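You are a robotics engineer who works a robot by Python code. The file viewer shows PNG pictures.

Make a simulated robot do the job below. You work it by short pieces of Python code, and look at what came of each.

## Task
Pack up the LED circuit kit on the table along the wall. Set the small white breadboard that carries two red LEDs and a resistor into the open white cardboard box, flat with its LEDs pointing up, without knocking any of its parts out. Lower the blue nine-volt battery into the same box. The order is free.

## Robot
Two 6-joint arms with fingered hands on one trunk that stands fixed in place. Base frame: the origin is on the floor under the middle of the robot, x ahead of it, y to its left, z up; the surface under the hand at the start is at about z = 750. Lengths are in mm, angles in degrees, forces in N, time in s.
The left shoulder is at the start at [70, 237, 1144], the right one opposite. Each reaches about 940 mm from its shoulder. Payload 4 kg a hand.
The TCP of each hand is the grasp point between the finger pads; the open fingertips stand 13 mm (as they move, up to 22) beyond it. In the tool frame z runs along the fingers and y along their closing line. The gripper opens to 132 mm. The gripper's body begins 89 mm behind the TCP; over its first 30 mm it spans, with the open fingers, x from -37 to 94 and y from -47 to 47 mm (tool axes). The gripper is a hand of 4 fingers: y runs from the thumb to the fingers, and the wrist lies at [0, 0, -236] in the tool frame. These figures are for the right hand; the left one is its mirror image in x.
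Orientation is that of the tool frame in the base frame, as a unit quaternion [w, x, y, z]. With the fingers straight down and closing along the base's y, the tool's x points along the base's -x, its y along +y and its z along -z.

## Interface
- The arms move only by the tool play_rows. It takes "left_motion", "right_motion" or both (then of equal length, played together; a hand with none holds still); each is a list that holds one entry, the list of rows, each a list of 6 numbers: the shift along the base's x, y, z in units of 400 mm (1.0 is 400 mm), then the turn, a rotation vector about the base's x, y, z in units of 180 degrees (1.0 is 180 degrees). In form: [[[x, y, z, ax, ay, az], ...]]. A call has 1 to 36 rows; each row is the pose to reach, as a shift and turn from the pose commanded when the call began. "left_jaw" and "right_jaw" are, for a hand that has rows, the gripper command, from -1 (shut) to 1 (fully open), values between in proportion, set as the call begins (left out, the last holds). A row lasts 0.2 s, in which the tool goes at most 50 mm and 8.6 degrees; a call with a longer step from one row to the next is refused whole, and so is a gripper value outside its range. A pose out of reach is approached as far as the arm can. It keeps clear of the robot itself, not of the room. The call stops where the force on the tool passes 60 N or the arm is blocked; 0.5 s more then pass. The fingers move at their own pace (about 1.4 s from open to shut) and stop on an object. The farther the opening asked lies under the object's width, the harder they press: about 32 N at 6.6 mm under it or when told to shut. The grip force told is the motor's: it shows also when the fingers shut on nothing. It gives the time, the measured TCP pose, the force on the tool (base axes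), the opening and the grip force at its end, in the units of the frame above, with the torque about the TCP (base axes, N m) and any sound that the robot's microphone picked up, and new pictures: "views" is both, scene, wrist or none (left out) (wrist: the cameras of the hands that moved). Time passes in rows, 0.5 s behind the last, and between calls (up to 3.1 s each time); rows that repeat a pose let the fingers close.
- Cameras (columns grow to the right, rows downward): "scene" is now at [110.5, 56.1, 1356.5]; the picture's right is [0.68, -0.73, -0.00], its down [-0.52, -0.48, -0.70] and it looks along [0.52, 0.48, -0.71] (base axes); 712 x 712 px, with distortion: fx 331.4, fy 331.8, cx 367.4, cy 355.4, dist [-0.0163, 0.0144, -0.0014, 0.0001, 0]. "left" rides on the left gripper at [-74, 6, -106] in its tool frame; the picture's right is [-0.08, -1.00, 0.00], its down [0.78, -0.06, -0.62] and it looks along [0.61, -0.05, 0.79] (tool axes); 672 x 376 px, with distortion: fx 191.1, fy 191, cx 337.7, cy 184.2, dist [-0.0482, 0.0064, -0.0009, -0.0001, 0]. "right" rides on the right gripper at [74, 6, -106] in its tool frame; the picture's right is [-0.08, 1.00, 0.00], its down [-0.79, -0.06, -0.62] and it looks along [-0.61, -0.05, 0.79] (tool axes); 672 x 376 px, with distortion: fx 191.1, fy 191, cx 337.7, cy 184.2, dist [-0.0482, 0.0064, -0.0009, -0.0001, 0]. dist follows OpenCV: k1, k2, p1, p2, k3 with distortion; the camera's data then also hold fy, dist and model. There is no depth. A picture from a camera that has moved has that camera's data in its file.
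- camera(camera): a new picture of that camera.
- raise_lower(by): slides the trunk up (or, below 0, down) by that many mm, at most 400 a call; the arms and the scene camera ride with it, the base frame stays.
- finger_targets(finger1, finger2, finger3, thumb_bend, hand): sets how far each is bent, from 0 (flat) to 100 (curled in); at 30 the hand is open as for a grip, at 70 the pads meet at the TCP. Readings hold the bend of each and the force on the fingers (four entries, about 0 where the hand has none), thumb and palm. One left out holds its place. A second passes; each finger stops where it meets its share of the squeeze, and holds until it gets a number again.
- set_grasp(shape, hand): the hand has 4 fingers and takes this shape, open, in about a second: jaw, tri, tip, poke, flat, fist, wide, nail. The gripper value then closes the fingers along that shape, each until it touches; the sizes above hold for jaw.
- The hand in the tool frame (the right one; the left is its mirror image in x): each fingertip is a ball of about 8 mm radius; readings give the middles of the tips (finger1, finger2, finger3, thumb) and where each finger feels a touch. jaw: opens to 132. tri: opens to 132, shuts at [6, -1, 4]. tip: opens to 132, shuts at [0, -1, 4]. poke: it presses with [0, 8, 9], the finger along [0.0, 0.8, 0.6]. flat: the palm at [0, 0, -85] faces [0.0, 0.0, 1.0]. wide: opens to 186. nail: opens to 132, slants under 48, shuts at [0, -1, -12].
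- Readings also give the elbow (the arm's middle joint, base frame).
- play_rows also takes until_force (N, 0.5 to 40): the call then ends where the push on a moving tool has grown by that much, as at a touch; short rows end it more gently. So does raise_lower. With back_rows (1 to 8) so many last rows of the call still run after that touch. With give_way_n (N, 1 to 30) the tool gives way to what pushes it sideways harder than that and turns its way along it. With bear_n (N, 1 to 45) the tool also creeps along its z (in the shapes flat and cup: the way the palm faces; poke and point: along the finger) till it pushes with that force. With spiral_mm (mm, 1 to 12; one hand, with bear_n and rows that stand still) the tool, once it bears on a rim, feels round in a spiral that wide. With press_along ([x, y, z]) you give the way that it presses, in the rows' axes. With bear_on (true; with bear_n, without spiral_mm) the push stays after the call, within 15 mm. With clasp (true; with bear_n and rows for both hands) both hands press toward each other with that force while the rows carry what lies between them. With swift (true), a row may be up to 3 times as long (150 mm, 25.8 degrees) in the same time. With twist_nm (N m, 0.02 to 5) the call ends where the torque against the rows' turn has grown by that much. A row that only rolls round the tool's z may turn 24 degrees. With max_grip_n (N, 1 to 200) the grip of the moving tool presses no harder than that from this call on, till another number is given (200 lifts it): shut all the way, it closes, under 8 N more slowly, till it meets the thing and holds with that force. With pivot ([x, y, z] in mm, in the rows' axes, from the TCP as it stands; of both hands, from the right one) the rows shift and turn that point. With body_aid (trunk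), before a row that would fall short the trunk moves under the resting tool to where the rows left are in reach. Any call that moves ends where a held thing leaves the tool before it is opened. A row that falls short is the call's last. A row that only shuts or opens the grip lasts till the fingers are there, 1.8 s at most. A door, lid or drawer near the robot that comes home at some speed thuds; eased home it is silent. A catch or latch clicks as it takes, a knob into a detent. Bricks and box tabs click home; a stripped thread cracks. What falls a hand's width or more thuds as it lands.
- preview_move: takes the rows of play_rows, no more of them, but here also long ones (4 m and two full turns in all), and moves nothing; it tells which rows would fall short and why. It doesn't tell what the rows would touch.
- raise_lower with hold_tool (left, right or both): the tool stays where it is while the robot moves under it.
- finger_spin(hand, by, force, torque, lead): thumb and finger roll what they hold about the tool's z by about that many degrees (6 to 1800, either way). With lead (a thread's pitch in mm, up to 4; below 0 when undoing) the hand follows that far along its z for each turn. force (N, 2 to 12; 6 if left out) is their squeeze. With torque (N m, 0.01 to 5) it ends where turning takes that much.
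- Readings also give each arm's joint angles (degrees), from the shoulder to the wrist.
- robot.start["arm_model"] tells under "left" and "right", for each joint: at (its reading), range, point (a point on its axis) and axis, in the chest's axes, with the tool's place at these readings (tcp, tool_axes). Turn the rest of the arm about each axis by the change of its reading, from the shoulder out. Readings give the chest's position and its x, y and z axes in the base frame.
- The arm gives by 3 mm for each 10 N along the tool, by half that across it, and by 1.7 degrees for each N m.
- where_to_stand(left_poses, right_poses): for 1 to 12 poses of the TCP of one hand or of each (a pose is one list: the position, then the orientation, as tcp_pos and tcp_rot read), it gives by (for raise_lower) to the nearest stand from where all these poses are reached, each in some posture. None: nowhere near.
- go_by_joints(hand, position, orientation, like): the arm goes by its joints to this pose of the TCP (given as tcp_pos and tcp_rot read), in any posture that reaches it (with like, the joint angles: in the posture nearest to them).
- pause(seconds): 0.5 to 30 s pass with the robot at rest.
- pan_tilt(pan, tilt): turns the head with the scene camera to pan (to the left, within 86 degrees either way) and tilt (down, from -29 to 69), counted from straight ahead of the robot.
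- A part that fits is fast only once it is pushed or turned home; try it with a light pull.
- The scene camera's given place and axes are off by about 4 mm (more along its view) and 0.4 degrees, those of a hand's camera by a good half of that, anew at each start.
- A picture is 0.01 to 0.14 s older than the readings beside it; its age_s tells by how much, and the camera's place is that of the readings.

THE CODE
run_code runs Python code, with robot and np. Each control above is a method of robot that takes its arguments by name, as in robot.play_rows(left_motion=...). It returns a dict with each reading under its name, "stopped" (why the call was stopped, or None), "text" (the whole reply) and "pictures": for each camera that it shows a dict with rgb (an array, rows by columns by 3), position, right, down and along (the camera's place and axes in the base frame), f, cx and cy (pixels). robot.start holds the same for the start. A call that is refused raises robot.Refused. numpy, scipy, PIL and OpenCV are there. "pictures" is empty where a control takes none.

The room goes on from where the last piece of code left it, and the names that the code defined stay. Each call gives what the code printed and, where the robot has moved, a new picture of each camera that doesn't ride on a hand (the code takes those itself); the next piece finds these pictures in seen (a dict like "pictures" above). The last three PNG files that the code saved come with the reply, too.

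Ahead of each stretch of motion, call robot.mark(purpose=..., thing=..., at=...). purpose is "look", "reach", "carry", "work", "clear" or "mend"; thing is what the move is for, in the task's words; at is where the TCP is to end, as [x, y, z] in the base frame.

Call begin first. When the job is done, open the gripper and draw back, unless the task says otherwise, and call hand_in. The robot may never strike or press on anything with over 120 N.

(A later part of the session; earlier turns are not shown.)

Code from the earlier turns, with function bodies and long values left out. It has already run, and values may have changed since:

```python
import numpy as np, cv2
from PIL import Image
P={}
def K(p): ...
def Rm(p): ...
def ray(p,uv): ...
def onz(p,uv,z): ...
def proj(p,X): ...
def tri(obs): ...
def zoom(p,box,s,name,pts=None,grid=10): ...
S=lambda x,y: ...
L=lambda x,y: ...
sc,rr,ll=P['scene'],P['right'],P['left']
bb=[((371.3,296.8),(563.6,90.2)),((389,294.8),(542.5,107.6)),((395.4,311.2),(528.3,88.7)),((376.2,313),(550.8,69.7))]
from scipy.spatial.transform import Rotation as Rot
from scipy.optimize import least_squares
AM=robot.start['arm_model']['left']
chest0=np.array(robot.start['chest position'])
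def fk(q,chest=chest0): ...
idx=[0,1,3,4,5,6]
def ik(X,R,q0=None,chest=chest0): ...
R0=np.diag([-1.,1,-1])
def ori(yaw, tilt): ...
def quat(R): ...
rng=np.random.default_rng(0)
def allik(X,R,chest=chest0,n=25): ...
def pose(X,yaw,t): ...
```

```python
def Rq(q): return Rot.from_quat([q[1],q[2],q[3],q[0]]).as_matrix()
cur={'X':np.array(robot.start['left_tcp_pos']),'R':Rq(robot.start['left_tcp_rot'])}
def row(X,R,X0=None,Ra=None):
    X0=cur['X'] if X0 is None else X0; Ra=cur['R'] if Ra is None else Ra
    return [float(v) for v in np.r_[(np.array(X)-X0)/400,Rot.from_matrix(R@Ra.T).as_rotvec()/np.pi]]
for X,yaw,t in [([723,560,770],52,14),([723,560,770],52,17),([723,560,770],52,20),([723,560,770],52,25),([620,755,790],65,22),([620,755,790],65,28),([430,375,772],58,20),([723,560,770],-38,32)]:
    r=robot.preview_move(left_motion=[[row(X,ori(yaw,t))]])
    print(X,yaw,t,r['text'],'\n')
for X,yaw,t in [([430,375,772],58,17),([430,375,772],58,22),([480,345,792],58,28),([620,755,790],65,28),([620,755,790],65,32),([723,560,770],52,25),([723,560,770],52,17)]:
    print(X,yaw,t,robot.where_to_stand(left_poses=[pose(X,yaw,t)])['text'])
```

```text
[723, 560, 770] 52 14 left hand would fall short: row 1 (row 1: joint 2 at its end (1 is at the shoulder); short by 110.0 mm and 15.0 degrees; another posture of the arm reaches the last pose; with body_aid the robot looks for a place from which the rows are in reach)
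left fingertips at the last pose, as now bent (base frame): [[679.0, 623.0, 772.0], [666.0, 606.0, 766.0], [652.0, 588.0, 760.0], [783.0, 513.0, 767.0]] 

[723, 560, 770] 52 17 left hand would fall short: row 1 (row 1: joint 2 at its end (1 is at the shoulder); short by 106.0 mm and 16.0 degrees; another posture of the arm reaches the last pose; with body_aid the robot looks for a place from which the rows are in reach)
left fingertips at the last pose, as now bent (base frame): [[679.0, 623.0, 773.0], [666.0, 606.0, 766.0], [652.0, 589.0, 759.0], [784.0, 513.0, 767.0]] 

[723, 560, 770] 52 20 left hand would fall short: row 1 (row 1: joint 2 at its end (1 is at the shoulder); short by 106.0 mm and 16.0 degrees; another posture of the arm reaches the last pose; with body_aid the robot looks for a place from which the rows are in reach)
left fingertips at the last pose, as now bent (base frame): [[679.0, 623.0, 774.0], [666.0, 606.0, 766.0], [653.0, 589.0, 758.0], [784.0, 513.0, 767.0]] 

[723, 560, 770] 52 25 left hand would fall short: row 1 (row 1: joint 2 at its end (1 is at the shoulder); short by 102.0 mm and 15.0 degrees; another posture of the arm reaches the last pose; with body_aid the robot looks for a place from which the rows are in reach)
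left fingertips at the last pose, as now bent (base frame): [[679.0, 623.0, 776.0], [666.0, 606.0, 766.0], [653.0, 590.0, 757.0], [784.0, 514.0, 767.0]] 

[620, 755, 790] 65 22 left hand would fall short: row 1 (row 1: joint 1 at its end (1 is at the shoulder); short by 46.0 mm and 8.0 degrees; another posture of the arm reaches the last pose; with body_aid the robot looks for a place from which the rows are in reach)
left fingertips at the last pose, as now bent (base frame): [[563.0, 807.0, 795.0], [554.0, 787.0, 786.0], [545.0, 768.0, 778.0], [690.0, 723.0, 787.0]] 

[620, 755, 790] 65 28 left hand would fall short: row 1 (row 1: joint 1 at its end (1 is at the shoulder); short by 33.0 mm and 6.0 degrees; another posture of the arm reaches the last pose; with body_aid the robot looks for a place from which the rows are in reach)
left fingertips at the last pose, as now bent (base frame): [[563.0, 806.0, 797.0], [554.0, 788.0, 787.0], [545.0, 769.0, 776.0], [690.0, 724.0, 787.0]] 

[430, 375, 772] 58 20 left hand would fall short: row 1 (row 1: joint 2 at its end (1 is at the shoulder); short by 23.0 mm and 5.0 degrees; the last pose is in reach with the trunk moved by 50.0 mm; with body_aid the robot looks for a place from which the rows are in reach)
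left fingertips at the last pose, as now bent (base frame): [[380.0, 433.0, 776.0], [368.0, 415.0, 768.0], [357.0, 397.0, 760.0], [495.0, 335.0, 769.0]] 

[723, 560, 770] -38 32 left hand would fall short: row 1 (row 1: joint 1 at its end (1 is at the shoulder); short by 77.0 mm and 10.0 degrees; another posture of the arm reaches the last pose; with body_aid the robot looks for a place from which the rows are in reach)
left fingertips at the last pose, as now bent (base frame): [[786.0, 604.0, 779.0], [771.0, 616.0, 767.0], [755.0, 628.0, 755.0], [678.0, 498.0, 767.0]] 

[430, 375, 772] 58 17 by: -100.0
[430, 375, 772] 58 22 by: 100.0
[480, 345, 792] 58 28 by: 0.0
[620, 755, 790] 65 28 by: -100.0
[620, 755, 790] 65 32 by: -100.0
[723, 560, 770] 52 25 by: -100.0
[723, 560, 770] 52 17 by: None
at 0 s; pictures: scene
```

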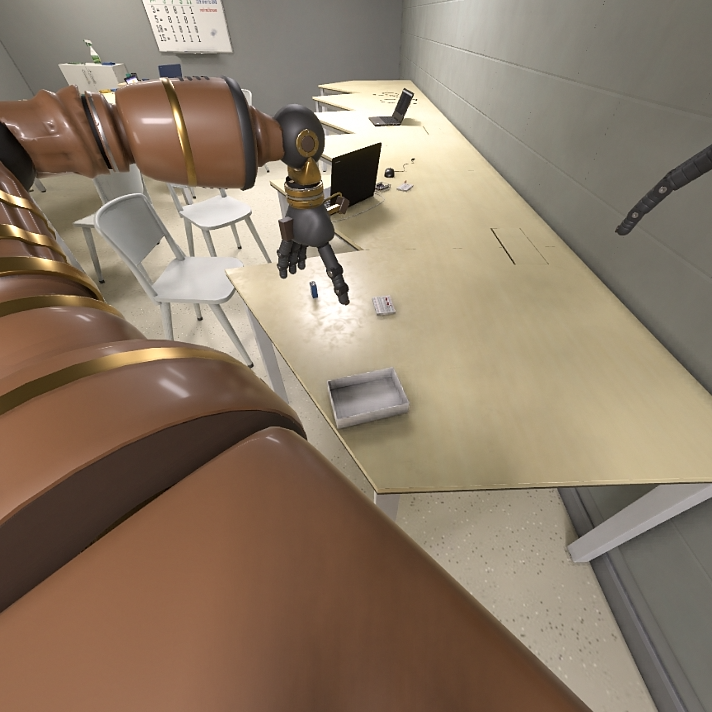

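```python
qD=np.array([53,24,0,43,3,-82,124.])
for dz in (0,30,60,90,120):
  ch=chest0+[0,0,dz]
  for nm,X,yaw,ts in [('bb',[728,566,768],52,(18,22,26)),('bb hi',[728,566,850],52,(22,)),('bbbox',[430,378,770],58,(18,22,26)),('bbbox hi',[430,378,830],58,(22,)),('bat',[623,760,785],65,(26,30,34)),('batbox',[480,345,787],58,(30,)),('batbox hi',[480,345,850],58,(30,))]:
    for t in ts:
        q,e=ik(np.array(X,float),ori(yaw,t),qD,ch)
        print(dz,nm,t,q,round(e,1),'elbow',fk(q,ch)[2][3])
```

```text
0 bb 18 [ 57.8  24.4   0.   34.4   3.2 -79.3 122.5] 0.0 elbow [363.1 384.4 996.1]
0 bb 22 [ 52.9  24.3   0.   42.5   2.1 -79.5 124.5] 0.0 elbow [349.7 383.7 971.4]
0 bb 26 [ 49.   24.1   0.   48.5   0.5 -78.6 126.3] 0.0 elbow [337.8 382.4 952.3]
0 bb hi 22 [ 56.3  25.6   0.   49.9   2.2 -90.1 123. ] 0.0 elbow [356.6 390.9 990.1]
0 bbbox 18 [  -1.3   31.     0.   128.5   17.6 -115.   160.6] 10.1 elbow [ 94.5 420.8 835.4]
0 bbbox 22 [  -2.1   25.7    0.   129.8    7.4 -115.   155.4] 7.9 elbow [ 89.7 391.5 819.3]
0 bbbox 26 [  -2.3   19.9    0.   130.8   -3.  -115.   149.6] 1.3 elbow [ 88.  358.2 805.2]
0 bbbox hi 22 [  -0.4   44.6    0.   135.5   30.6 -115.   171.5] 29.9 elbow [ 99.5 487.7 887.6]
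0 bat 26 [ 49.7  41.7   0.   38.2  11.1 -73.6 124.8] 0.0 elbow [294.5 474.5 994. ]
0 bat 30 [ 44.6  42.    0.   44.9  10.6 -72.9 128.1] 0.0 elbow [279.3 476.1 975.5]
0 bat 34 [ 40.4  42.2   0.   50.1   9.2 -71.5 131.4] 0.0 elbow [266.  476.9 961.2]
0 batbox 30 [   6.1    2.6    0.   125.   -24.5 -112.4  134.9] 0.0 elbow [139.5 252.5 790.5]
0 batbox hi 30 [  10.5   -3.4    0.   129.1  -34.6 -115.   126. ] 23.2 elbow [166.1 215.1 797.1]
30 bb 18 [ 58.7  23.8   0.   28.    2.5 -73.6 122.6] 0.0 elbow [ 366.7  380.7 1029.7]
30 bb 22 [ 52.9  23.7   0.   37.7   1.7 -74.6 124.8] 0.0 elbow [ 350.9  380.  1000.2]
30 bb 26 [ 48.6  23.4   0.   44.3  -0.  -74.1 126.9] 0.0 elbow [337.8 378.5 979.5]
30 bb hi 22 [ 54.6  25.2   0.   47.9   2.4 -86.5 123.6] 0.0 elbow [ 352.8  388.8 1011.2]
30 bbbox 18 [  -2.1   25.6    0.   125.6   10.8 -113.7  156.2] 0.0 elbow [ 89.8 390.9 849. ]
30 bbbox 22 [  -3.4   22.     0.   126.9    2.9 -112.2  152.9] 0.0 elbow [ 81.7 370.3 839.6]
30 bbbox 26 [  -4.9   18.2    0.   127.9   -4.9 -109.9  149.5] 0.0 elbow [ 72.6 347.9 831.2]
30 bbbox hi 22 [  -1.9   34.7    0.   132.8   18.5 -115.   163.1] 21.7 elbow [ 91.8 440.3 877.8]
30 bat 26 [ 50.2  40.5   0.   33.   10.1 -68.7 124.7] 0.0 elbow [ 299.5  468.8 1022.7]
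30 bat 30 [ 44.5  40.8   0.   40.6   9.7 -68.4 128.3] 0.0 elbow [ 282.9  470.1 1001.6]
30 bat 34 [ 40.1  40.8   0.   46.1   8.1 -67.2 131.8] 0.0 elbow [268.9 470.5 986.1]
30 batbox 30 [   3.3    2.4    0.   122.5  -23.9 -107.5  137.2] 0.0 elbow [121.8 251.4 817.5]
30 batbox hi 30 [   8.6    0.9    0.   127.3  -27.9 -115.   131.2] 9.0 elbow [154.7 241.7 823.5]
60 bb 18 [ 65.   22.9   0.   11.4  -0.  -62.8 122.3] 0.0 elbow [ 382.6  375.6 1092. ]
60 bb 22 [ 54.   22.9   0.   30.8   0.8 -68.8 125.1] 0.0 elbow [ 355.7  375.7 1034.7]
60 bb 26 [ 49.1  22.7   0.   38.7  -0.8 -68.9 127.4] 0.0 elbow [ 340.6  374.1 1010.2]
60 bb hi 22 [ 53.4  24.7   0.   45.1   2.3 -82.6 124.1] 0.0 elbow [ 350.3  386.1 1034.6]
60 bbbox 18 [  -4.3   23.5    0.   122.6    8.1 -108.8  154.9] 0.0 elbow [ 76.7 379.  873. ]
60 bbbox 22 [  -5.7   20.1    0.   123.8    0.7 -107.1  152.2] 0.0 elbow [ 68.2 359.3 865.2]
60 bbbox 26 [  -7.1   16.5    0.   124.7   -6.6 -104.6  149.6] 0.0 elbow [ 58.8 338.2 858.4]
60 bbbox hi 22 [  -2.1   25.7    0.   129.8    7.4 -115.   155.4] 7.9 elbow [ 89.7 391.5 879.3]
60 bat 26 [ 52.6  39.1   0.   24.6   8.3 -62.3 124. ] 0.0 elbow [ 310.3  462.  1059.3]
60 bat 30 [ 45.6  39.3   0.   34.5   8.3 -63.1 128.2] 0.0 elbow [ 290.1  463.2 1031.6]
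60 bat 34 [ 40.8  39.3   0.   40.8   6.7 -62.4 132. ] 0.0 elbow [ 274.9  463.3 1013.8]
60 batbox 30 [   0.9    2.3    0.   119.6  -23.5 -102.6  139.4] 0.0 elbow [107.  250.3 845.6]
60 batbox hi 30 [   6.4    2.6    0.   125.2  -24.5 -112.9  134.6] 0.0 elbow [141.4 252.6 850.9]
90 bb 18 [ 63.   22.6   0.   10.2   0.4 -59.  122.9] 8.0 elbow [ 379.3  373.6 1110.9]
90 bb 22 [ 58.7  22.    0.   17.3  -1.3 -59.6 125.2] 0.0 elbow [ 370.3  370.4 1087.3]
90 bb 26 [ 50.8  21.8   0.   30.7  -2.1 -62.6 127.9] 0.0 elbow [ 347.9  369.3 1047.3]
90 bb hi 22 [ 52.8  24.2   0.   41.3   2.  -78.2 124.6] 0.0 elbow [ 349.7  382.8 1060.7]
90 bbbox 18 [  -6.1   21.5    0.   119.3    5.7 -103.9  153.8] 0.0 elbow [ 66.1 367.2 898.2]
90 bbbox 22 [  -7.4   18.3    0.   120.4   -1.2 -102.   151.8] 0.0 elbow [ 57.3 348.7 891.7]
90 bbbox 26 [ -8.8  15.    0.  121.2  -8.1 -99.3 149.8] 0.0 elbow [ 48.  329.  886.3]
90 bbbox hi 22 [  -3.4   22.     0.   126.9    2.9 -112.2  152.9] 0.0 elbow [ 81.7 370.3 899.6]
90 bat 26 [ 58.7  37.6   0.   10.2   4.8 -52.4 123. ] 3.4 elbow [ 329.1  455.  1112.8]
90 bat 30 [ 48.8  37.7   0.   25.    6.  -56.2 127.6] 0.0 elbow [ 304.2  455.4 1070.2]
90 bat 34 [ 42.7  37.7   0.   33.5   4.8 -56.6 131.9] 0.0 elbow [ 285.4  455.4 1046.1]
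90 batbox 30 [ -1.1   2.1   0.  116.2 -23.3 -97.8 141.5] 0.0 elbow [ 94.9 249.2 874.5]
90 batbox hi 30 [   3.5    2.5    0.   122.8  -23.9 -108.   137. ] 0.0 elbow [123.5 251.5 877.7]
120 bb 18 [ 60.4  22.2   0.   10.2   1.  -55.7 123.5] 17.2 elbow [ 374.2  371.6 1126.7]
120 bb 22 [ 59.8  21.5   0.   10.2  -2.2 -52.8 125.9] 8.4 elbow [ 374.2  367.5 1122.8]
120 bb 26 [ 59.2  20.8   0.   10.2  -5.8 -49.8 128.9] 0.2 elbow [ 374.1  363.1 1118.5]
120 bb hi 22 [ 53.   23.5   0.   36.1   1.5 -73.2 124.9] 0.0 elbow [ 351.7  378.9 1090.7]
120 bbbox 18 [ -7.4  19.5   0.  115.6   3.6 -99.1 152.9] 0.0 elbow [ 57.9 356.  924.2]
120 bbbox 22 [ -8.7  16.6   0.  116.6  -2.9 -96.9 151.5] 0.0 elbow [ 49.1 338.6 918.9]
120 bbbox 26 [-10.1  13.6   0.  117.3  -9.4 -94.2 150.2] 0.0 elbow [ 40.1 320.3 914.7]
120 bbbox hi 22 [  -5.7   20.1    0.   123.8    0.7 -107.1  152.2] 0.0 elbow [ 68.2 359.3 925.2]
120 bat 26 [ 55.8  37.    0.   10.2   5.8 -49.1 124. ] 12.6 elbow [ 324.7  451.7 1128.4]
120 bat 30 [ 55.1  36.2   0.   10.2   2.3 -46.  127.1] 4.6 elbow [ 325.4  447.9 1123.7]
120 bat 34 [ 47.9  35.9   0.   20.7   1.4 -48.  131.6] 0.0 elbow [ 306.7  446.3 1092.1]
120 batbox 30 [ -2.5   1.9   0.  112.6 -23.3 -93.1 143.6] 0.0 elbow [ 85.7 248.1 903.9]
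120 batbox hi 30 [   1.1    2.3    0.   119.9  -23.5 -103.1  139.2] 0.0 elbow [108.3 250.4 905.7]
at 0 s; pictures: none, as the robot has not moved
```

```python
q0=np.array(robot.start['left_joint angles'])
H=np.array([712,546,860.])
for R in (ori(52,20),ori(232,-20)):
    q1,e=ik(H,R,qD if R[0,0]<0 else qD-[0,0,0,0,0,0,180]);print(q1,e)
    for s in np.linspace(0,1,11):
        x,r,pts=fk(q0+(q1-q0)*s)
        a=cur['X'];d=(H-a)/np.linalg.norm(H-a)
        print(round(s,1),x,'off',round(np.linalg.norm(np.cross(x-a,d))),'elbow',pts[3],'wrist',pts[5])
# wall line and monitor
print('wall',[onz(sc,u,750) for u in [(711,400),(600,285),(500,180)]], onz(rr,(229,152),750))
print('monitor',tri([(sc,(373,195)),(rr,L(1190,457))]),onz(sc,(333,210),750))
print('table left',[onz(sc,u,750) for u in [(227,269),(358,251),(376,491),(711,484)]])
```

```text
[ 53.5  25.7   0.   57.4   4.2 -96.7 124.2] 7.163532447117559e-13
0.0 [ 437.8  501.8 1005.5] off 1 elbow [ 102.7  570.5 1271.9] wrist [ 437.4  501.4 1241.9]
0.1 [ 527.5  469.  1038.1] off 83 elbow [  94.7  586.  1223.5] wrist [ 434.5  542.6 1242.6]
0.2 [ 604.6  470.2 1111.5] off 178 elbow [  96.4  593.7 1173.5] wrist [ 433.9  579.2 1233.5]
0.3 [ 654.5  515.8 1195.1] off 270 elbow [ 107.9  593.4 1124.4] wrist [ 438.2  609.  1215.8]
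0.4 [ 675.4  598.4 1253.6] off 341 elbow [ 128.5  585.3 1078.8] wrist [ 449.5  629.6 1191.5]
0.5 [ 677.1  694.6 1261. ] off 382 elbow [ 157.   569.3 1039. ] wrist [ 469.   639.2 1163.5]
0.6 [ 674.6  773.  1210.2] off 386 elbow [ 191.9  546.  1006.8] wrist [ 497.1  636.1 1135.2]
0.7 [ 679.5  804.5 1115.3] off 347 elbow [230.9 515.8 983.9] wrist [ 532.9  619.1 1109.9]
0.8 [ 693.7  772.9 1005.2] off 265 elbow [271.8 479.4 971.1] wrist [ 574.4  587.7 1091.1]
0.9 [709.  680.2 912.1] off 144 elbow [311.9 437.6 968.7] wrist [ 618.8  541.9 1081.2]
1.0 [712. 546. 860.] off 0 elbow [348.7 391.3 976.5] wrist [ 662.2  482.2 1082.1]
[ 53.6  25.6   0.   57.4   4.1 -96.7 -55.8] 1.1995353463340764e-11
0.0 [ 437.8  501.8 1005.5] off 1 elbow [ 102.7  570.5 1271.9] wrist [ 437.4  501.4 1241.9]
0.1 [ 527.5  469.  1038.1] off 83 elbow [  94.7  586.  1223.5] wrist [ 434.5  542.6 1242.6]
0.2 [ 604.6  470.2 1111.6] off 178 elbow [  96.4  593.7 1173.5] wrist [ 433.9  579.3 1233.5]
0.3 [ 654.5  515.9 1195.2] off 270 elbow [ 107.9  593.4 1124.4] wrist [ 438.2  609.  1215.8]
0.4 [ 675.4  598.5 1253.7] off 341 elbow [ 128.5  585.3 1078.8] wrist [ 449.5  629.7 1191.5]
0.5 [ 677.1  694.8 1261. ] off 382 elbow [ 157.1  569.3 1039. ] wrist [ 469.   639.3 1163.5]
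0.6 [ 674.6  773.1 1210.2] off 386 elbow [ 191.9  546.  1006.9] wrist [ 497.1  636.2 1135.2]
0.7 [ 679.4  804.6 1115.3] off 348 elbow [231.  515.8 984. ] wrist [ 532.9  619.2 1110. ]
0.8 [ 693.6  773.  1005.2] off 265 elbow [271.8 479.4 971.2] wrist [ 574.4  587.8 1091.1]
0.9 [708.9 680.3 912. ] off 144 elbow [311.9 437.5 968.8] wrist [ 618.8  541.9 1081.2]
1.0 [712. 546. 860.] off 0 elbow [348.7 391.3 976.6] wrist [ 662.3  482.3 1082.2]
wall [array([ 975.9, -204.3,  750. ]), array([1304.5,  127.5,  750. ]), array([2018.1,  848.2,  750. ])] [ 849.2 -330.7  750. ]
monitor (array([1349.6, 1171.3,  762.8]), [4.3, 4.3]) [1124.7 1213.8  750. ]
table left [array([ 526.2, 1110.2,  750. ]), array([927.9, 864.6, 750. ]), array([304.2, 214.8, 750. ]), array([ 737.7, -231.9,  750. ])]
at 0 s; pictures: none, as the robot has not moved
```

```python
H=np.array([711,544,850.]);RB=ori(52,20)
q1,e=ik(H,RB,qD);print(q1,e)
robot.mark(purpose='reach',thing='small white breadboard',at=[728,566,770])
r=robot.set_grasp(shape='tip',hand='left');print(r['left_fingertips'],r['left_bend'],r['left_finger_gap'])
try:
    r=robot.go_by_joints(hand='left',position=H.tolist(),orientation=[float(v) for v in quat(RB)],like=[float(v) for v in q1])
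    print(r['text'])
except robot.Refused as ex: print('refused',ex)
p=robot.camera(camera='left')['pictures']['left'];P['h1']=p
Image.fromarray(p['rgb']).resize((1344,752),Image.BICUBIC).save('l.png')
```

```text
[ 52.5  25.5   0.   57.7   4.3 -95.9 124.7] 4.856432809819293e-12
[[-23.5, 99.2, -9.2], [0.0, 74.1, 4.8], [23.3, 98.5, -9.4], [0.7, -76.6, 3.3]] [5.0, 30.0, 5.0, 25.0] 132.1
clock: 8.2
left_tcp_pos: [710.0, 543.3, 849.6]
left_tcp_rot: [0.159, -0.431, 0.885, 0.075]
left_contact_force: [-0.2, 0.2, 0.0]
left_ft_torque: [-0.03, -0.04, -0.01]
left_finger_gap: 132.1
left_finger_force: 0.0
left_shape: tip
left_bend: [0.0, 30.0, 0.0, 30.0]
left_finger forces: [0.0, 0.0, 0.0, 0.0, 0.0, 0.0]
left_fingertips: [[-23.2, 103.0, -12.1], [0.0, 74.1, 4.8], [22.6, 103.2, -11.9], [-0.1, -76.2, 4.1]]
left_joint angles: [52.0, 25.6, 0.0, 58.3, 4.7, -95.8, 124.8]
left_elbow: [343.1, 390.4, 971.3]
right_tcp_pos: [666.8, 25.0, 1170.9]
right_tcp_rot: [0.0, 0.0, 1.0, 0.0]
right_contact_force: [0.6, 1.0, 0.2]
right_ft_torque: [-0.04, -0.03, -0.01]
right_finger_gap: 131.9
right_finger_force: 0.0
right_shape: jaw
right_bend: [30.0, 30.0, 30.0, 30.0]
right_finger forces: [0.0, 0.0, 0.1, 0.0, 0.1, 0.1]
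right_fingertips: [[22.6, 74.5, 5.0], [0.4, 74.4, 5.4], [-23.0, 74.5, 4.8], [0.1, -74.6, 3.2]]
right_joint angles: [110.7, -21.9, 0.0, 6.2, 8.4, -115.2, -65.8]
right_elbow: [368.5, -102.4, 1294.1]
trunk travel left (down, up): [-627.0, 313.0]
chest position: [0.5, -0.3, 1143.4]
chest axes: [[1.0, -0.0004, 0.0001], [0.0004, 1.0, -0.0002], [-0.0001, 0.0002, 1.0]]
head pan, tilt: [42.9, 45.3]
at 8 s; pictures: scene, l.png
```

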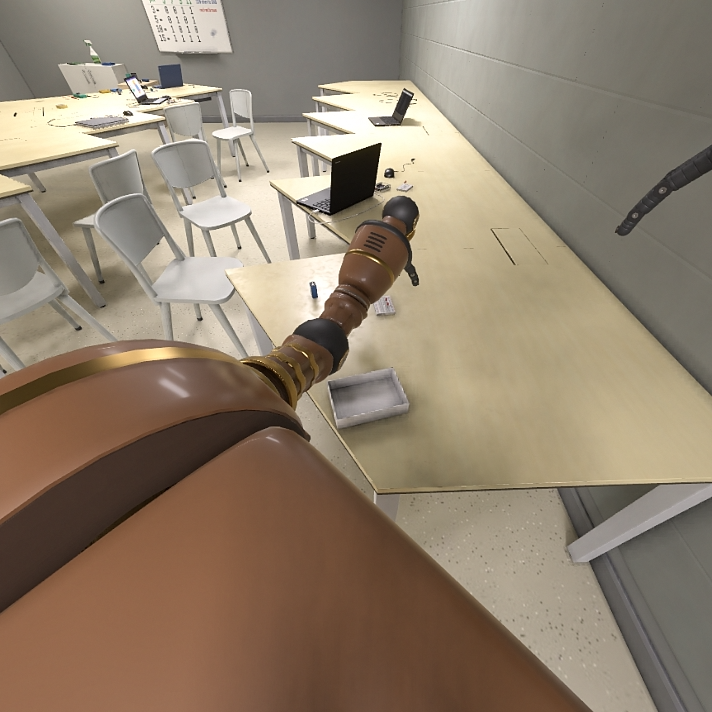

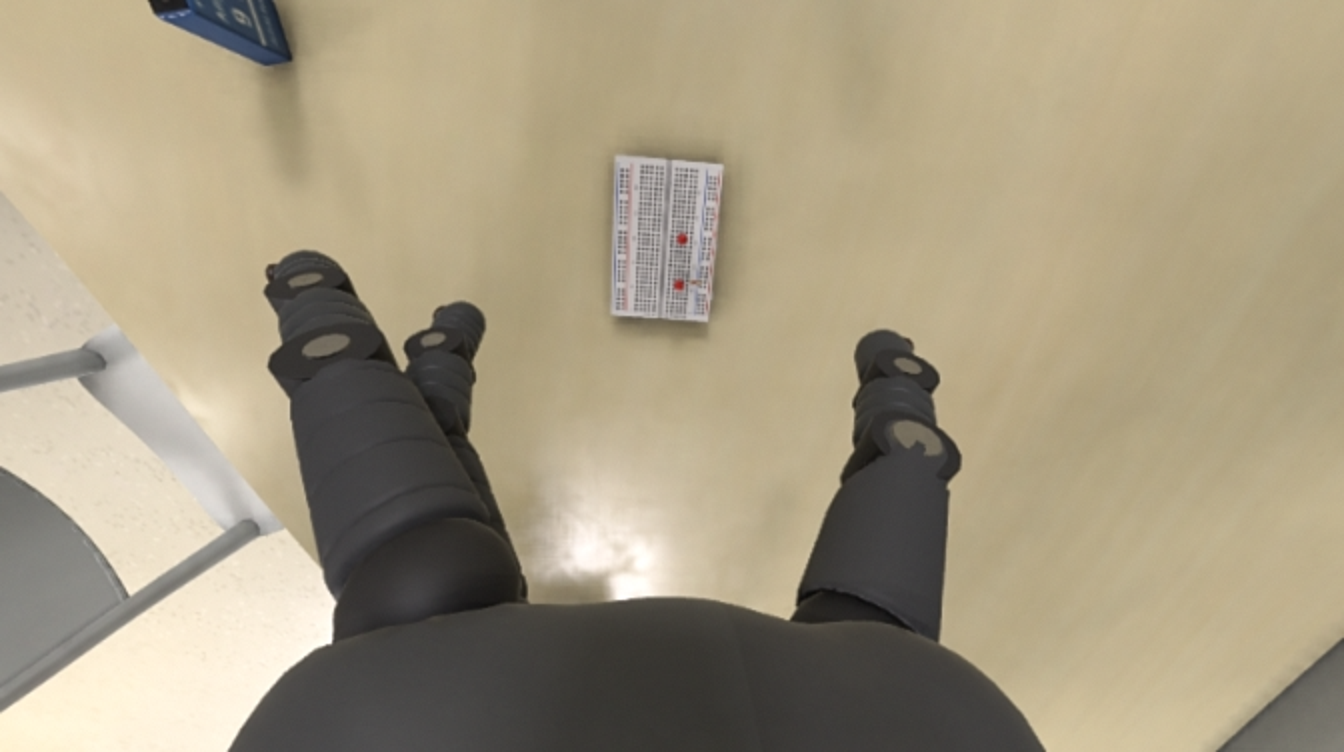

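```python
st=r
zoom(P['h1'],(290,65,380,175),10,'a.png')
zoom(P['h1'],(65,0,165,50),12,'b.png')
print({k:v for k,v in P['h1'].items() if k!='rgb'})
```

```text
{'position': array([724.7, 572.5, 974.2]), 'right': array([ 0.8, -0.6,  0. ]), 'down': array([-0.5, -0.8,  0.3]), 'along': array([-0.1, -0.3, -1. ]), 'f': 191.1, 'cx': 337.7, 'cy': 184.2, 'fy': 191.0, 'dist': array([-0.,  0., -0., -0.,  0.]), 'model': 'radial', 'age_s': 0.045}
at 8 s; pictures: a.png, b.png
```

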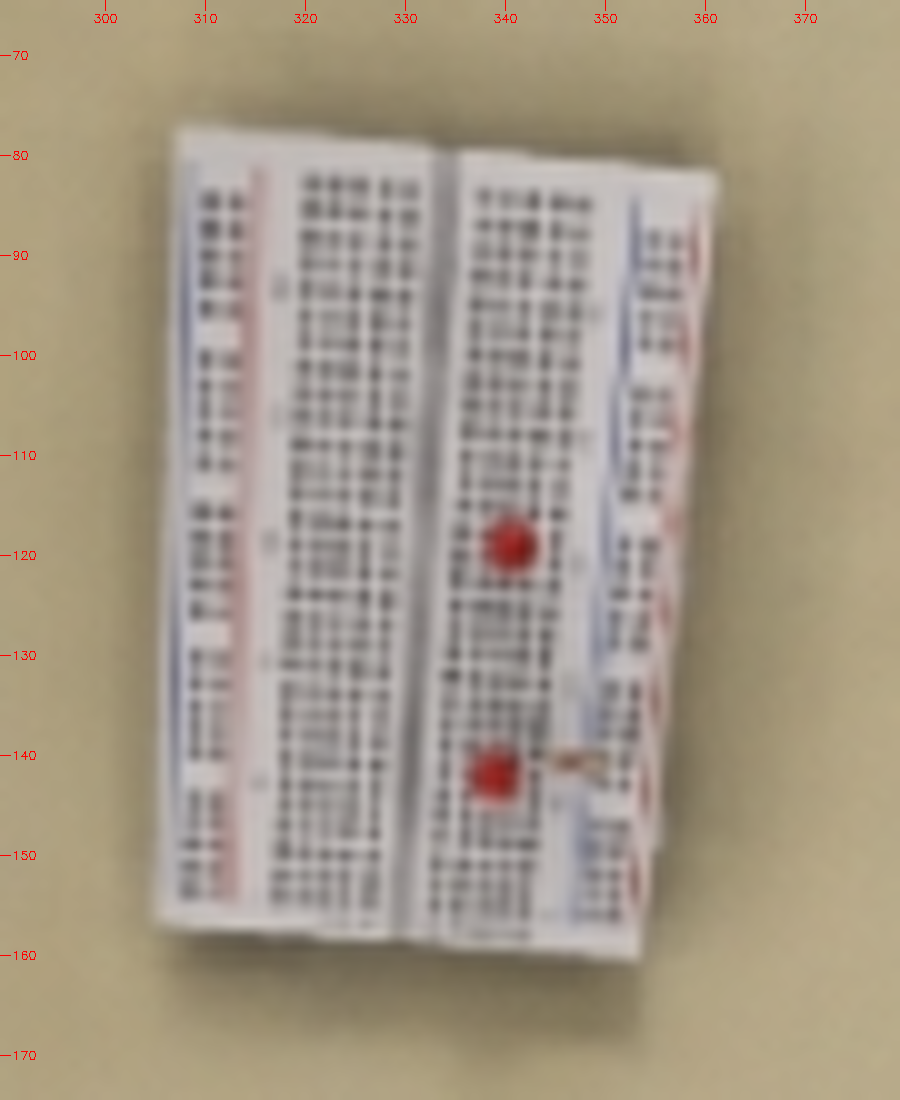

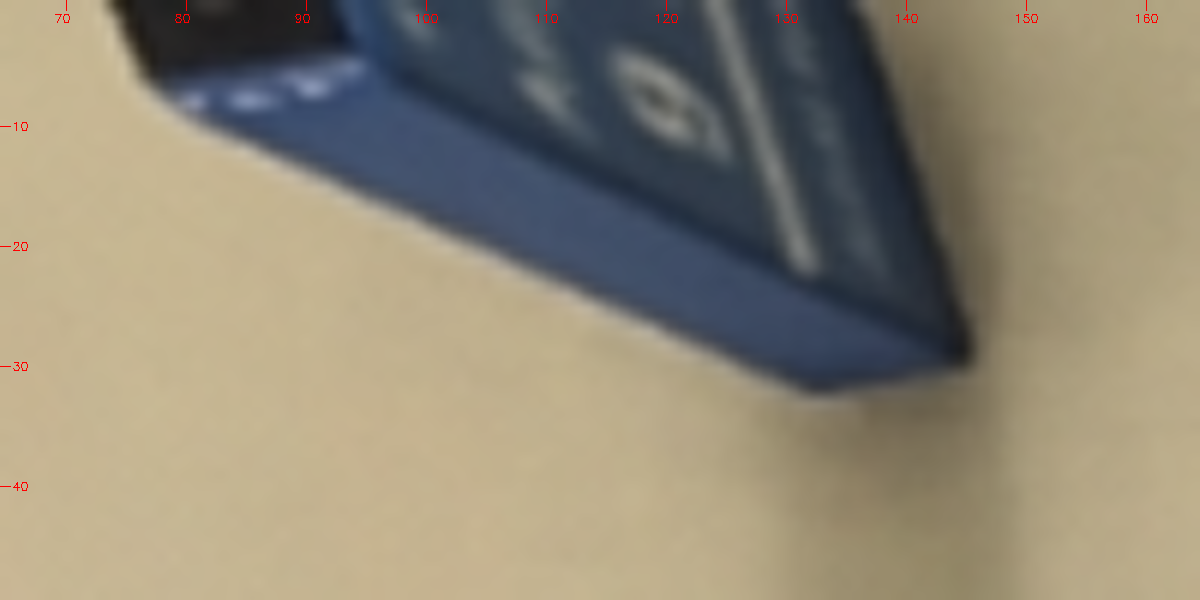

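```python
h1=P['h1']
hb=[(306.8,77.0),(361.4,81.6),(353.6,160.6),(304.9,156.9)]
for (s,r_),h in zip(bb,hb):
    print(tri([(h1,h),(rr,r_)]),tri([(h1,h),(sc,s)]),tri([(h1,h),(sc,s),(rr,r_)]))
for z in (756,759,762):
    C=np.array([onz(h1,h,z) for h in hb]);d=np.roll(C,-1,0)-C
    print(z,C.mean(0),np.linalg.norm(d,axis=1),np.degrees(np.arctan2(d[:,1],d[:,0])))
print('leds',tri([(h1,(340.6,119)),(rr,(548,95))]),tri([(h1,(339,142)),(rr,(544.3,89.4))]))
print('bat foot',tri([(h1,(132.5,32.4)),(rr,(655.8,26.8))]),tri([(h1,(145.7,29.8)),(rr,(646.3,35.5))]))
print([onz(h1,u,750) for u in [(132.5,32.4),(145.7,29.8)]],[onz(h1,u,795) for u in [(77,7),(95,4)]])
# fingertip check of the camera's mount
Rt=Rq(st['left_tcp_rot']);Xt=np.array(st['left_tcp_pos'])
tips=np.array(st['left_fingertips'])@Rt.T+Xt
zoom(h1,(110,100,500,260),3,'a.png',pts=proj(h1,tips),grid=50)
```

```text
(array([731.4, 624.6, 750.6]), [2.2, 2.2]) (array([730.4, 619.9, 764.4]), [2.4, 2.4]) (array([731.8, 620.2, 759.3]), [3.9, 3.4, 4.0])
(array([775.8, 589.3, 751.5]), [1.2, 1.2]) (array([773.6, 586.4, 764.6]), [2.8, 2.8]) (array([775.5, 586.4, 759.4]), [3.5, 4.1, 3.7])
(array([723.5, 522.2, 751.4]), [1.6, 1.6]) (array([724.8, 522.1, 762.7]), [4.0, 4.0]) (array([724.9, 520.7, 758.6]), [4.5, 5.3, 4.2])
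(array([679.9, 557.8, 753. ]), [2.5, 2.5]) (array([681.6, 556.9, 763.5]), [3.0, 3.0]) (array([681.7, 555.8, 759.5]), [4.2, 3.9, 4.1])
756 [725.8 573.8 756. ] [56.4 83.4 56.2 82.8] [ -38.1 -128.3  141.3   52. ]
759 [725.7 573.8 759. ] [55.7 82.3 55.4 81.6] [ -38.1 -128.3  141.3   52. ]
762 [725.7 573.8 762. ] [54.9 81.1 54.6 80.5] [ -38.1 -128.3  141.3   52. ]
leds (array([736.8, 569.8, 767.2]), [2.4, 2.4]) (array([722.3, 551.3, 767.7]), [2.3, 2.3])
bat foot (array([609.5, 759.5, 746.5]), [2.7, 2.7]) (array([623.5, 751.5, 748.3]), [3.0, 3.0])
[array([608.9, 759.7, 750. ]), array([621.8, 753.2, 750. ])] [array([609.7, 758.4, 795. ]), array([623. , 751.7, 795. ])]
at 8 s; pictures: a.png
```

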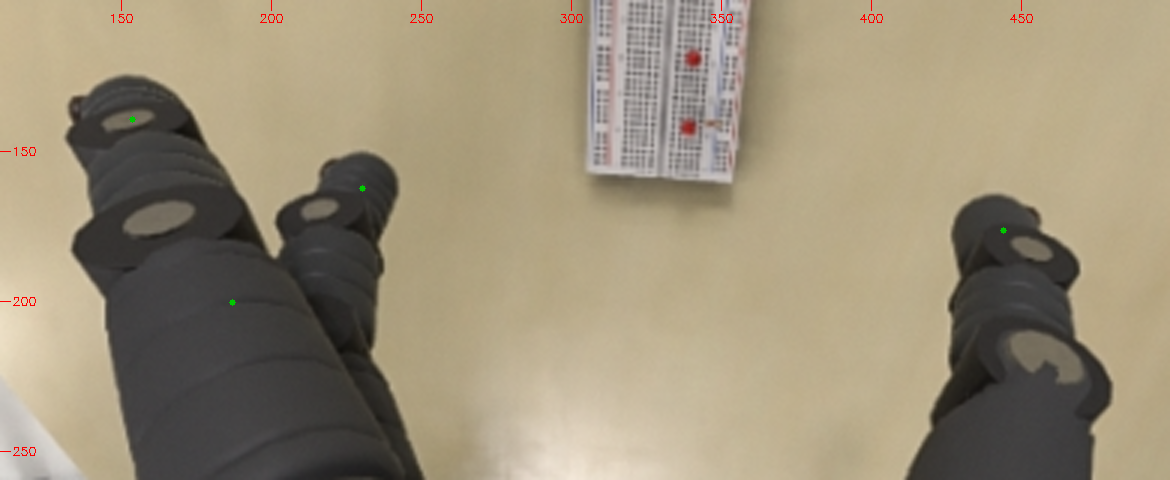

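```python
def upd(r):
    global st
    st=r;cur['X']=np.array(r['left_tcp_pos']);cur['R']=Rq(r['left_tcp_rot'])
def tipsw(): return np.array(st['left_fingertips'])@cur['R'].T+cur['X']
def show():
    print('stopped',st['stopped'],'tcp',cur['X'],'F',st['left_contact_force'],'gap',st['left_finger_gap'],'grip',st['left_finger_force'],'ff',st['left_finger forces'])
    print('q',st['left_joint angles'],'chest',st['chest position'],'bend',st['left_bend'])
    print('tips tool',st['left_fingertips']);print('tips base',tipsw().round(1).tolist())
    for l in st['text'].split('\n'):
        if not (l.startswith(('left_','right_','chest','trunk','head','clock')) ): print('>>',l)
def line(X,R,n,ease=True):
    rv=Rot.from_matrix(R@cur['R'].T).as_rotvec();d=np.array(X)-cur['X']
    s=np.arange(1,n+1)/n
    if ease: s=s*s*(3-2*s)
    return [[float(v) for v in np.r_[d*k/400,rv*k/np.pi]] for k in s]
def play(rows,**kw):
    r=robot.play_rows(left_motion=[rows],**kw);upd(r);show();return r
def shot(n,box=None,s=2,name='l.png'):
    p=robot.camera(camera='left')['pictures']['left'];P[n]=p
    zoom(p,box or (0,0,672,376),s,name,grid=50 if s<=4 else 10);return p
upd(st)
RB=ori(51.8,20)
G=np.array([726,573.8,758.])-RB@np.array([0,-1,14.])
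print(G)
robot.mark(purpose='reach',thing='small white breadboard',at=G.tolist())
play(line(G+[0,0,20],RB,7),left_jaw=0.12)
shot('h2')
```

```text
[722.3 570.7 771.2]
stopped None tcp [723.9 572.1 789.6] F [0.2, 0.7, 0.8] gap 74.5 grip 0.1 ff [0.1, 0.0, 0.1, 0.0, 0.0, 0.0]
q [54.7, 25.6, 0.0, 42.9, 3.9, -83.3, 122.9] chest [0.5, -0.5, 1143.3] bend [1.0, 48.0, 2.0, 47.0]
tips tool [[-23.9, 101.8, -11.6], [0.2, 43.6, 4.6], [23.1, 102.5, -11.4], [-0.6, -47.1, 4.3]]
tips base [[655.3, 649.5, 808.7], [690.4, 600.1, 785.3], [627.5, 615.2, 792.6], [762.2, 544.6, 785.7]]
>> left joints allow a turn about the tool's z of: [290.0, -50.0]
at 10 s; pictures: scene, l.png
```

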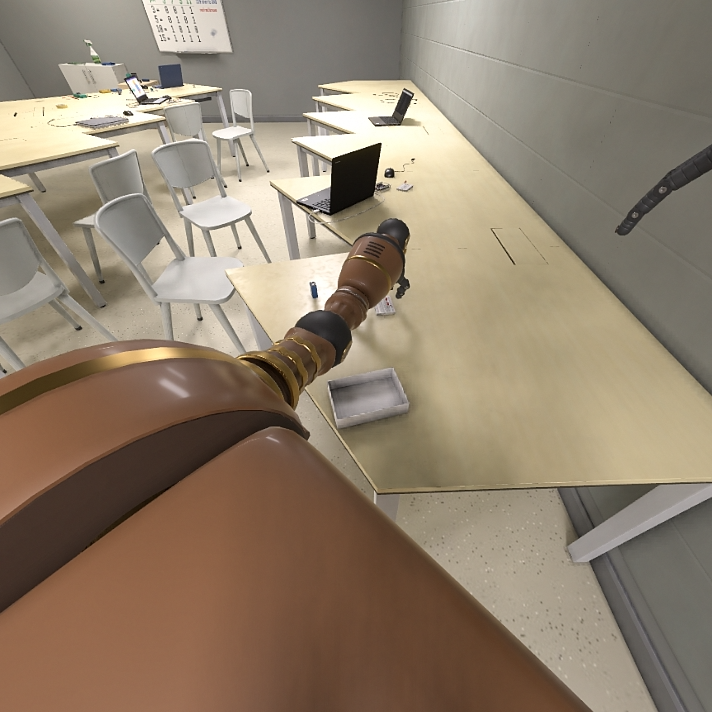

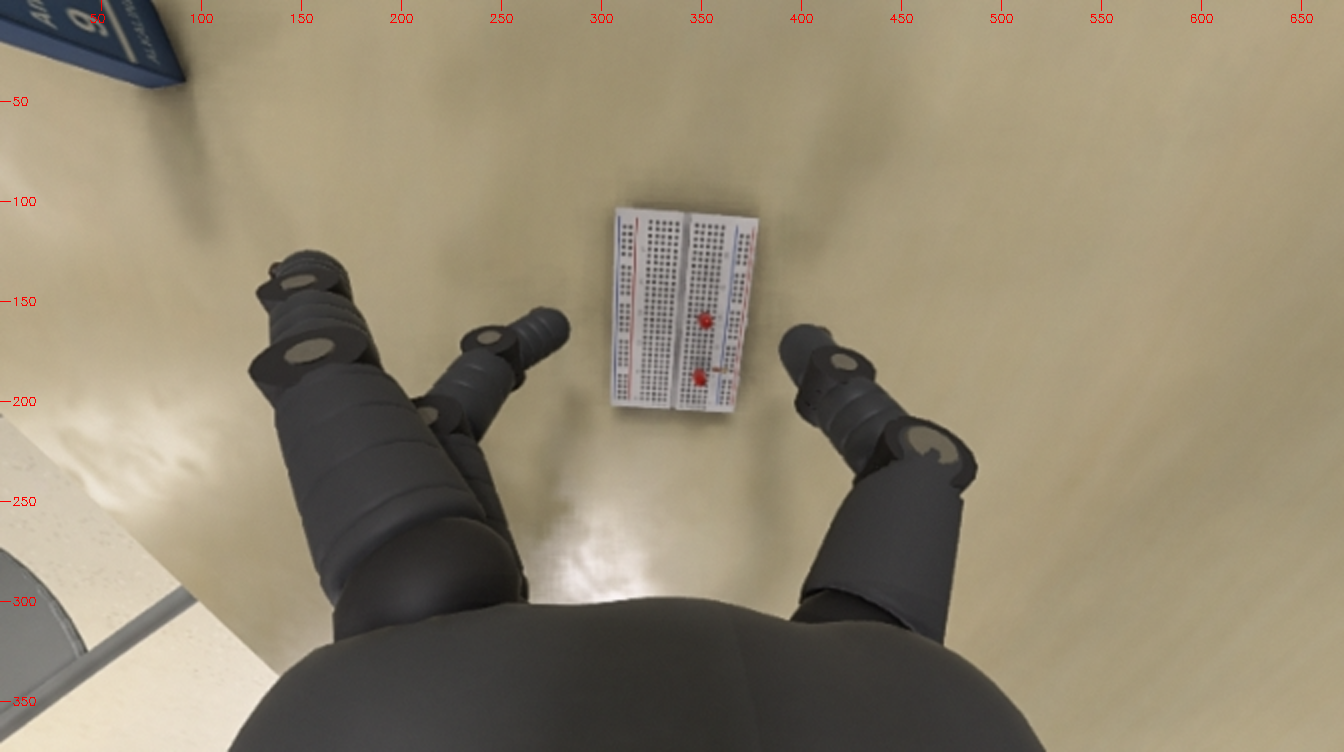

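```python
h2=P['h2']
def ontoolx(p,uv,x):
    o,d=ray(p,uv);o=cur['R'].T@(o-cur['X']);d=cur['R'].T@d
    return o+d*(x-o[0])/d[0]
for n,uv,x in [('f1 dip',(148.5,140.5),-32),('f1 dip out',(128,146),-31),('f1 dip in',(170,136),-31),('f1 pip',(154,175),-33),('f1 pip out',(124,185),-32),('f1 pip in',(183,167),-32),('f1 prox in',(226,235),-23),('f1 prox out',(146,245),-23),
   ('f2 dip',(244,168),-9),('f2 dip out',(229,170),-8),('f2 dip in',(259,170),-8),('f2 pip',(212,207),-10),('f2 tip',(273,163),0),
   ('th ip',(421,181),-9),('th ip out',(437,187),-8),('th mp',(465,221),-11),('th mp out',(488,234),-10),('th tip',(402,174),0),('th prox out',(480,255),0),('th prox in',(425,240),0)]:
    print(n,ontoolx(h2,uv,x))
zoom(h2,(295,90,390,215),9,'a.png')
zoom(h2,(110,110,300,290),6,'b.png')
zoom(h2,(370,140,510,320),6,'c.png')
```

```text
f1 dip [-32.   85.5 -34.1]
f1 dip out [-31.   91.7 -38. ]
f1 dip in [-31.   81.6 -26.7]
f1 pip [-33.   63.9 -58.6]
f1 pip out [-32.   70.5 -63.3]
f1 pip in [-32.   59.1 -51.8]
f1 prox in [-23.   37.  -72.5]
f1 prox out [-23.   57.3 -77.6]
f2 dip [ -9.   55.7 -17.1]
f2 dip out [ -8.   63.8 -18.6]
f2 dip in [ -8.   47.5 -16.7]
f2 pip [-10.   57.  -49.4]
f2 tip [ 0.  45.9  3.9]
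th ip [ -9.  -46.6 -18.6]
th ip out [ -8.  -55.4 -22.1]
th mp [-11.  -55.6 -50.5]
th mp out [-10.  -63.7 -56.7]
th tip [  0. -43.   1.]
th prox out [  0.  -63.2 -60.9]
th prox in [  0.  -39.5 -53.5]
at 10 s; pictures: a.png, b.png, c.png
```

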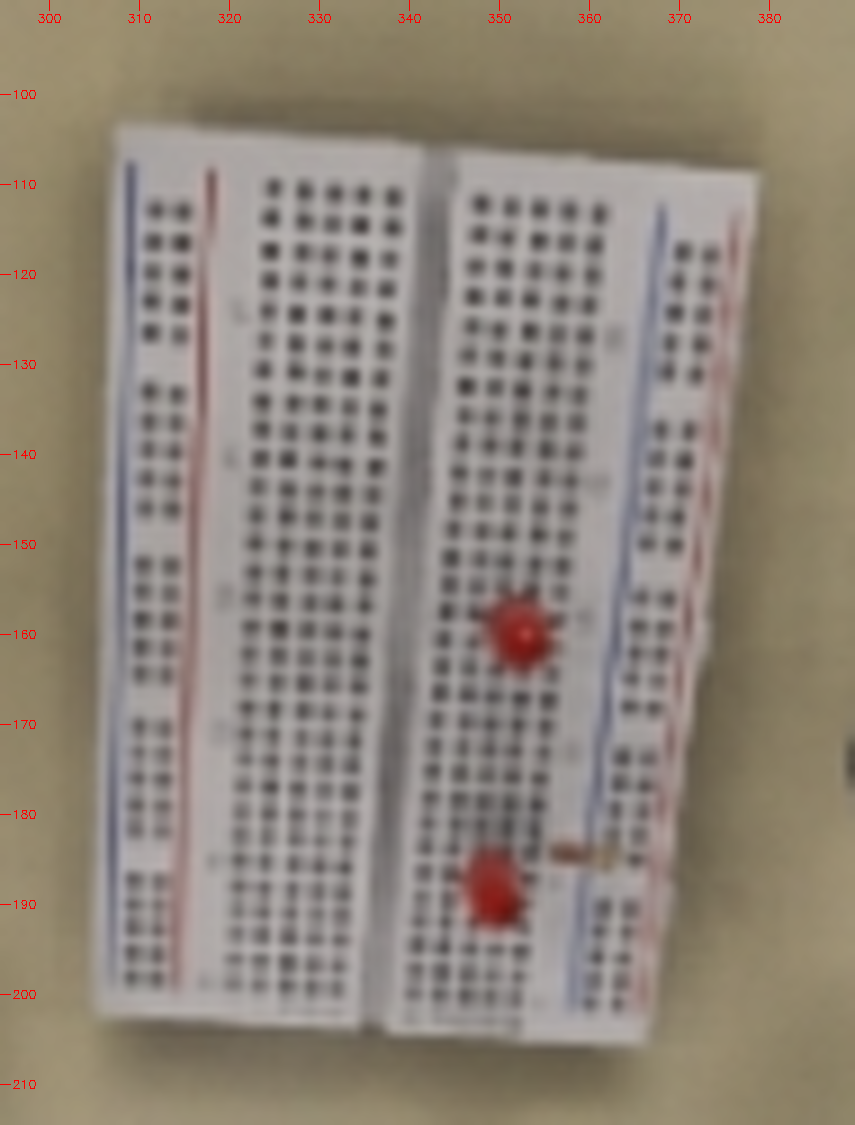

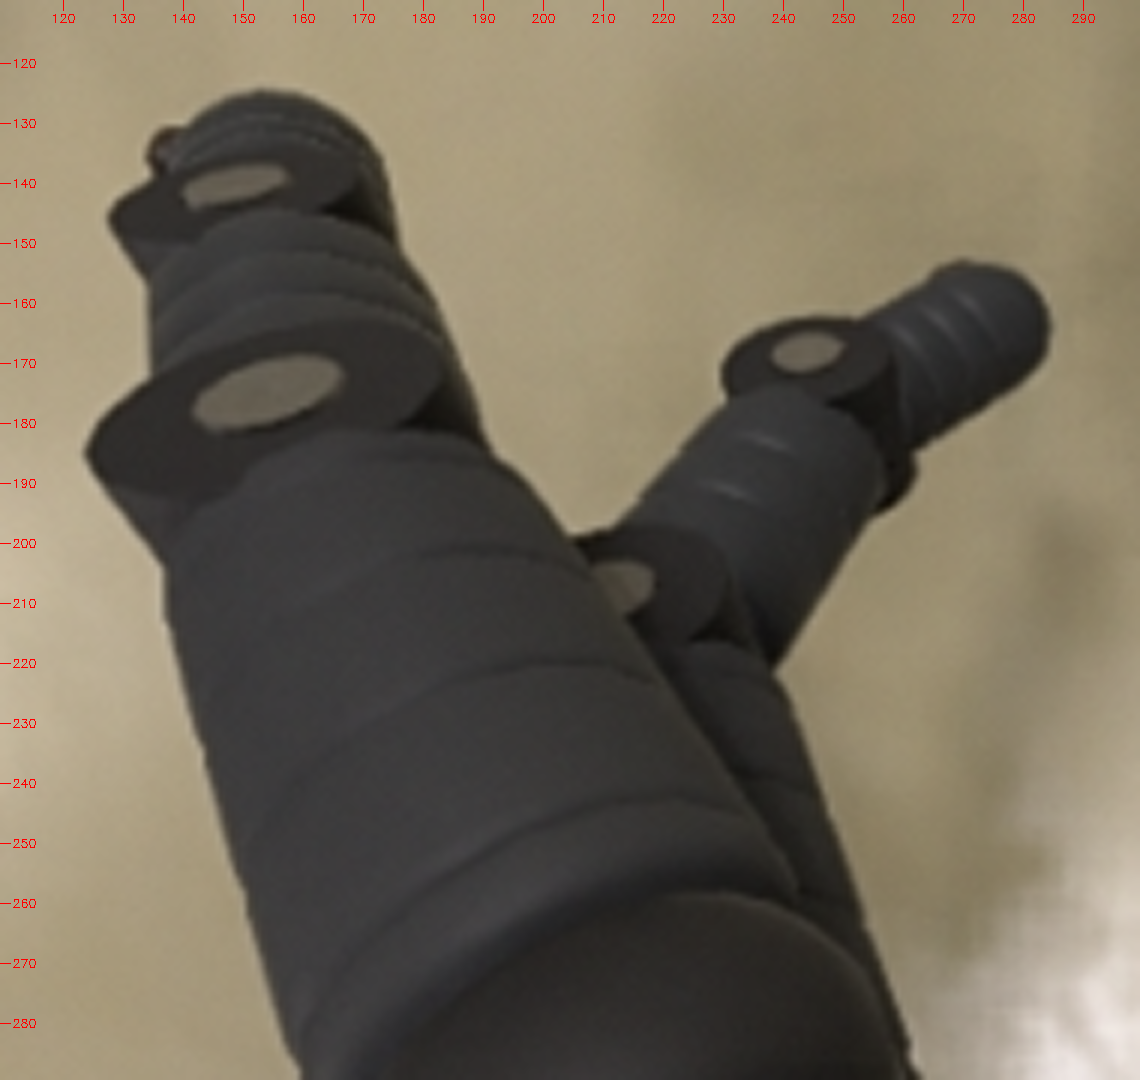

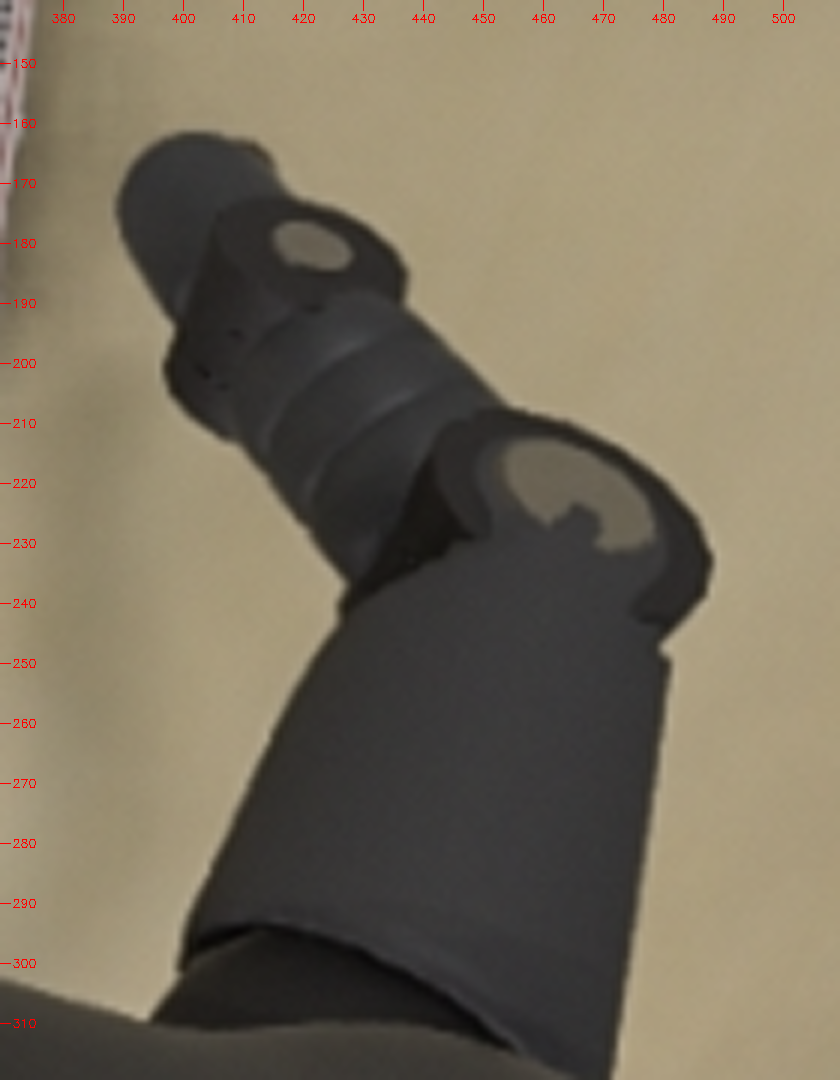

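```python
print(proj(h2,tipsw()))
hb2=[(307.3,103.3),(379.2,108.7),(366.7,205.6),(304.8,202.4)]
for a,b in zip(hb,hb2): print(tri([(h1,a),(h2,b)]))
for z in (757,759,761):
    C=np.array([onz(h2,h,z) for h in hb2]);d=np.roll(C,-1,0)-C
    print(z,C.mean(0),np.linalg.norm(d,axis=1),np.degrees(np.arctan2(d[:,1],d[:,0])))
Tw=tipsw()
for i,uv in ((1,(272.7,164)),(3,(401.5,173.5))):
    o,d=ray(h2,uv);v=o+d*((Tw[i]-o)@d)-Tw[i];print('seen minus told',v,cur['R'].T@v)
# hole pitch as a scale: 29 pitches of 2.54 = 73.66
for z in (757,759,761): print(z,np.linalg.norm(onz(h2,(324.9,110.3),z)-onz(h2,(320.6,199.3),z)))
```

```text
[[158.2 134.3]
 [276.7 163. ]
 [190.1 198. ]
 [406.5 171. ]]
(array([729.2, 622.2, 763. ]), [0.1, 0.1])
(array([773. , 588.9, 758.1]), [0.1, 0.1])
(array([722.2, 523.8, 757.1]), [0.2, 0.2])
(array([679.2, 558.9, 760.3]), [0.1, 0.1])
757 [725.6 573.4 757. ] [55.8 82.6 55.9 82.5] [ -37.7 -128.   142.3   51.9]
759 [725.8 573.7 759. ] [55.1 81.6 55.2 81.5] [ -37.7 -128.   142.3   51.9]
761 [725.9 574.1 761. ] [54.4 80.5 54.5 80.5] [ -37.7 -128.   142.3   51.9]
seen minus told [-2.4  1.   0.9] [ 0.3  2.5 -1.1]
seen minus told [-3.8  0.1 -0.7] [ 2.3  3.  -0.1]
757 74.5542591611607
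759 73.60873907034058
761 72.6632189795206
at 10 s; pictures: none, as the robot has not moved
```

```python
Cb=np.array([728.7,573.2]);RB=ori(52,20)
def mid(): t=tipsw();return (t[1]+t[3])/2
m=mid();print(m)
rv=Rot.from_matrix(RB@cur['R'].T).as_rotvec()
zs=[781,776,771,767,764,762,761,760,759,758,757,756,755]
rows=[]
for i,z in enumerate(zs):
    k=min(1,(i+1)/3)
    rows.append([float(v) for v in np.r_[(Cb-m[:2])*k/400,(z-m[2])/400,rv*k/np.pi]])
robot.mark(purpose='reach',thing='small white breadboard',at=(cur['X']+np.r_[Cb-m[:2],758-m[2]]).tolist())
play(rows,until_force=2.0)
shot('h3')
```

```text
[726.3 572.4 785.5]
stopped stopped in row 11 (left hand): the force on the tool changed by as much as was asked; the commanded pose now lies on the row's line, as far along as the tool got tcp [726.1 570.4 765.8] F [-0.7, 0.3, 0.1] gap 74.0 grip 0.2 ff [0.0, 0.7, 0.1, 0.0, 0.0, 0.0]
q [55.4, 24.8, 0.0, 37.7, 3.1, -78.7, 123.0] chest [0.6, -0.6, 1143.3] bend [1.0, 48.0, 1.0, 47.0]
tips tool [[-22.9, 103.0, -12.3], [0.1, 44.6, 4.5], [23.3, 103.0, -12.5], [-0.6, -47.1, 4.3]]
tips base [[655.8, 647.6, 785.3], [691.9, 599.1, 761.6], [628.9, 613.4, 769.7], [764.4, 542.9, 761.9]]
>> left joints allow a turn about the tool's z of: [290.0, -50.0]
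>> stopped in row 11 (left hand): the force on the tool changed by as much as was asked; the commanded pose now lies on the row's line, as far along as the tool got
at 13 s; pictures: scene, l.png
```

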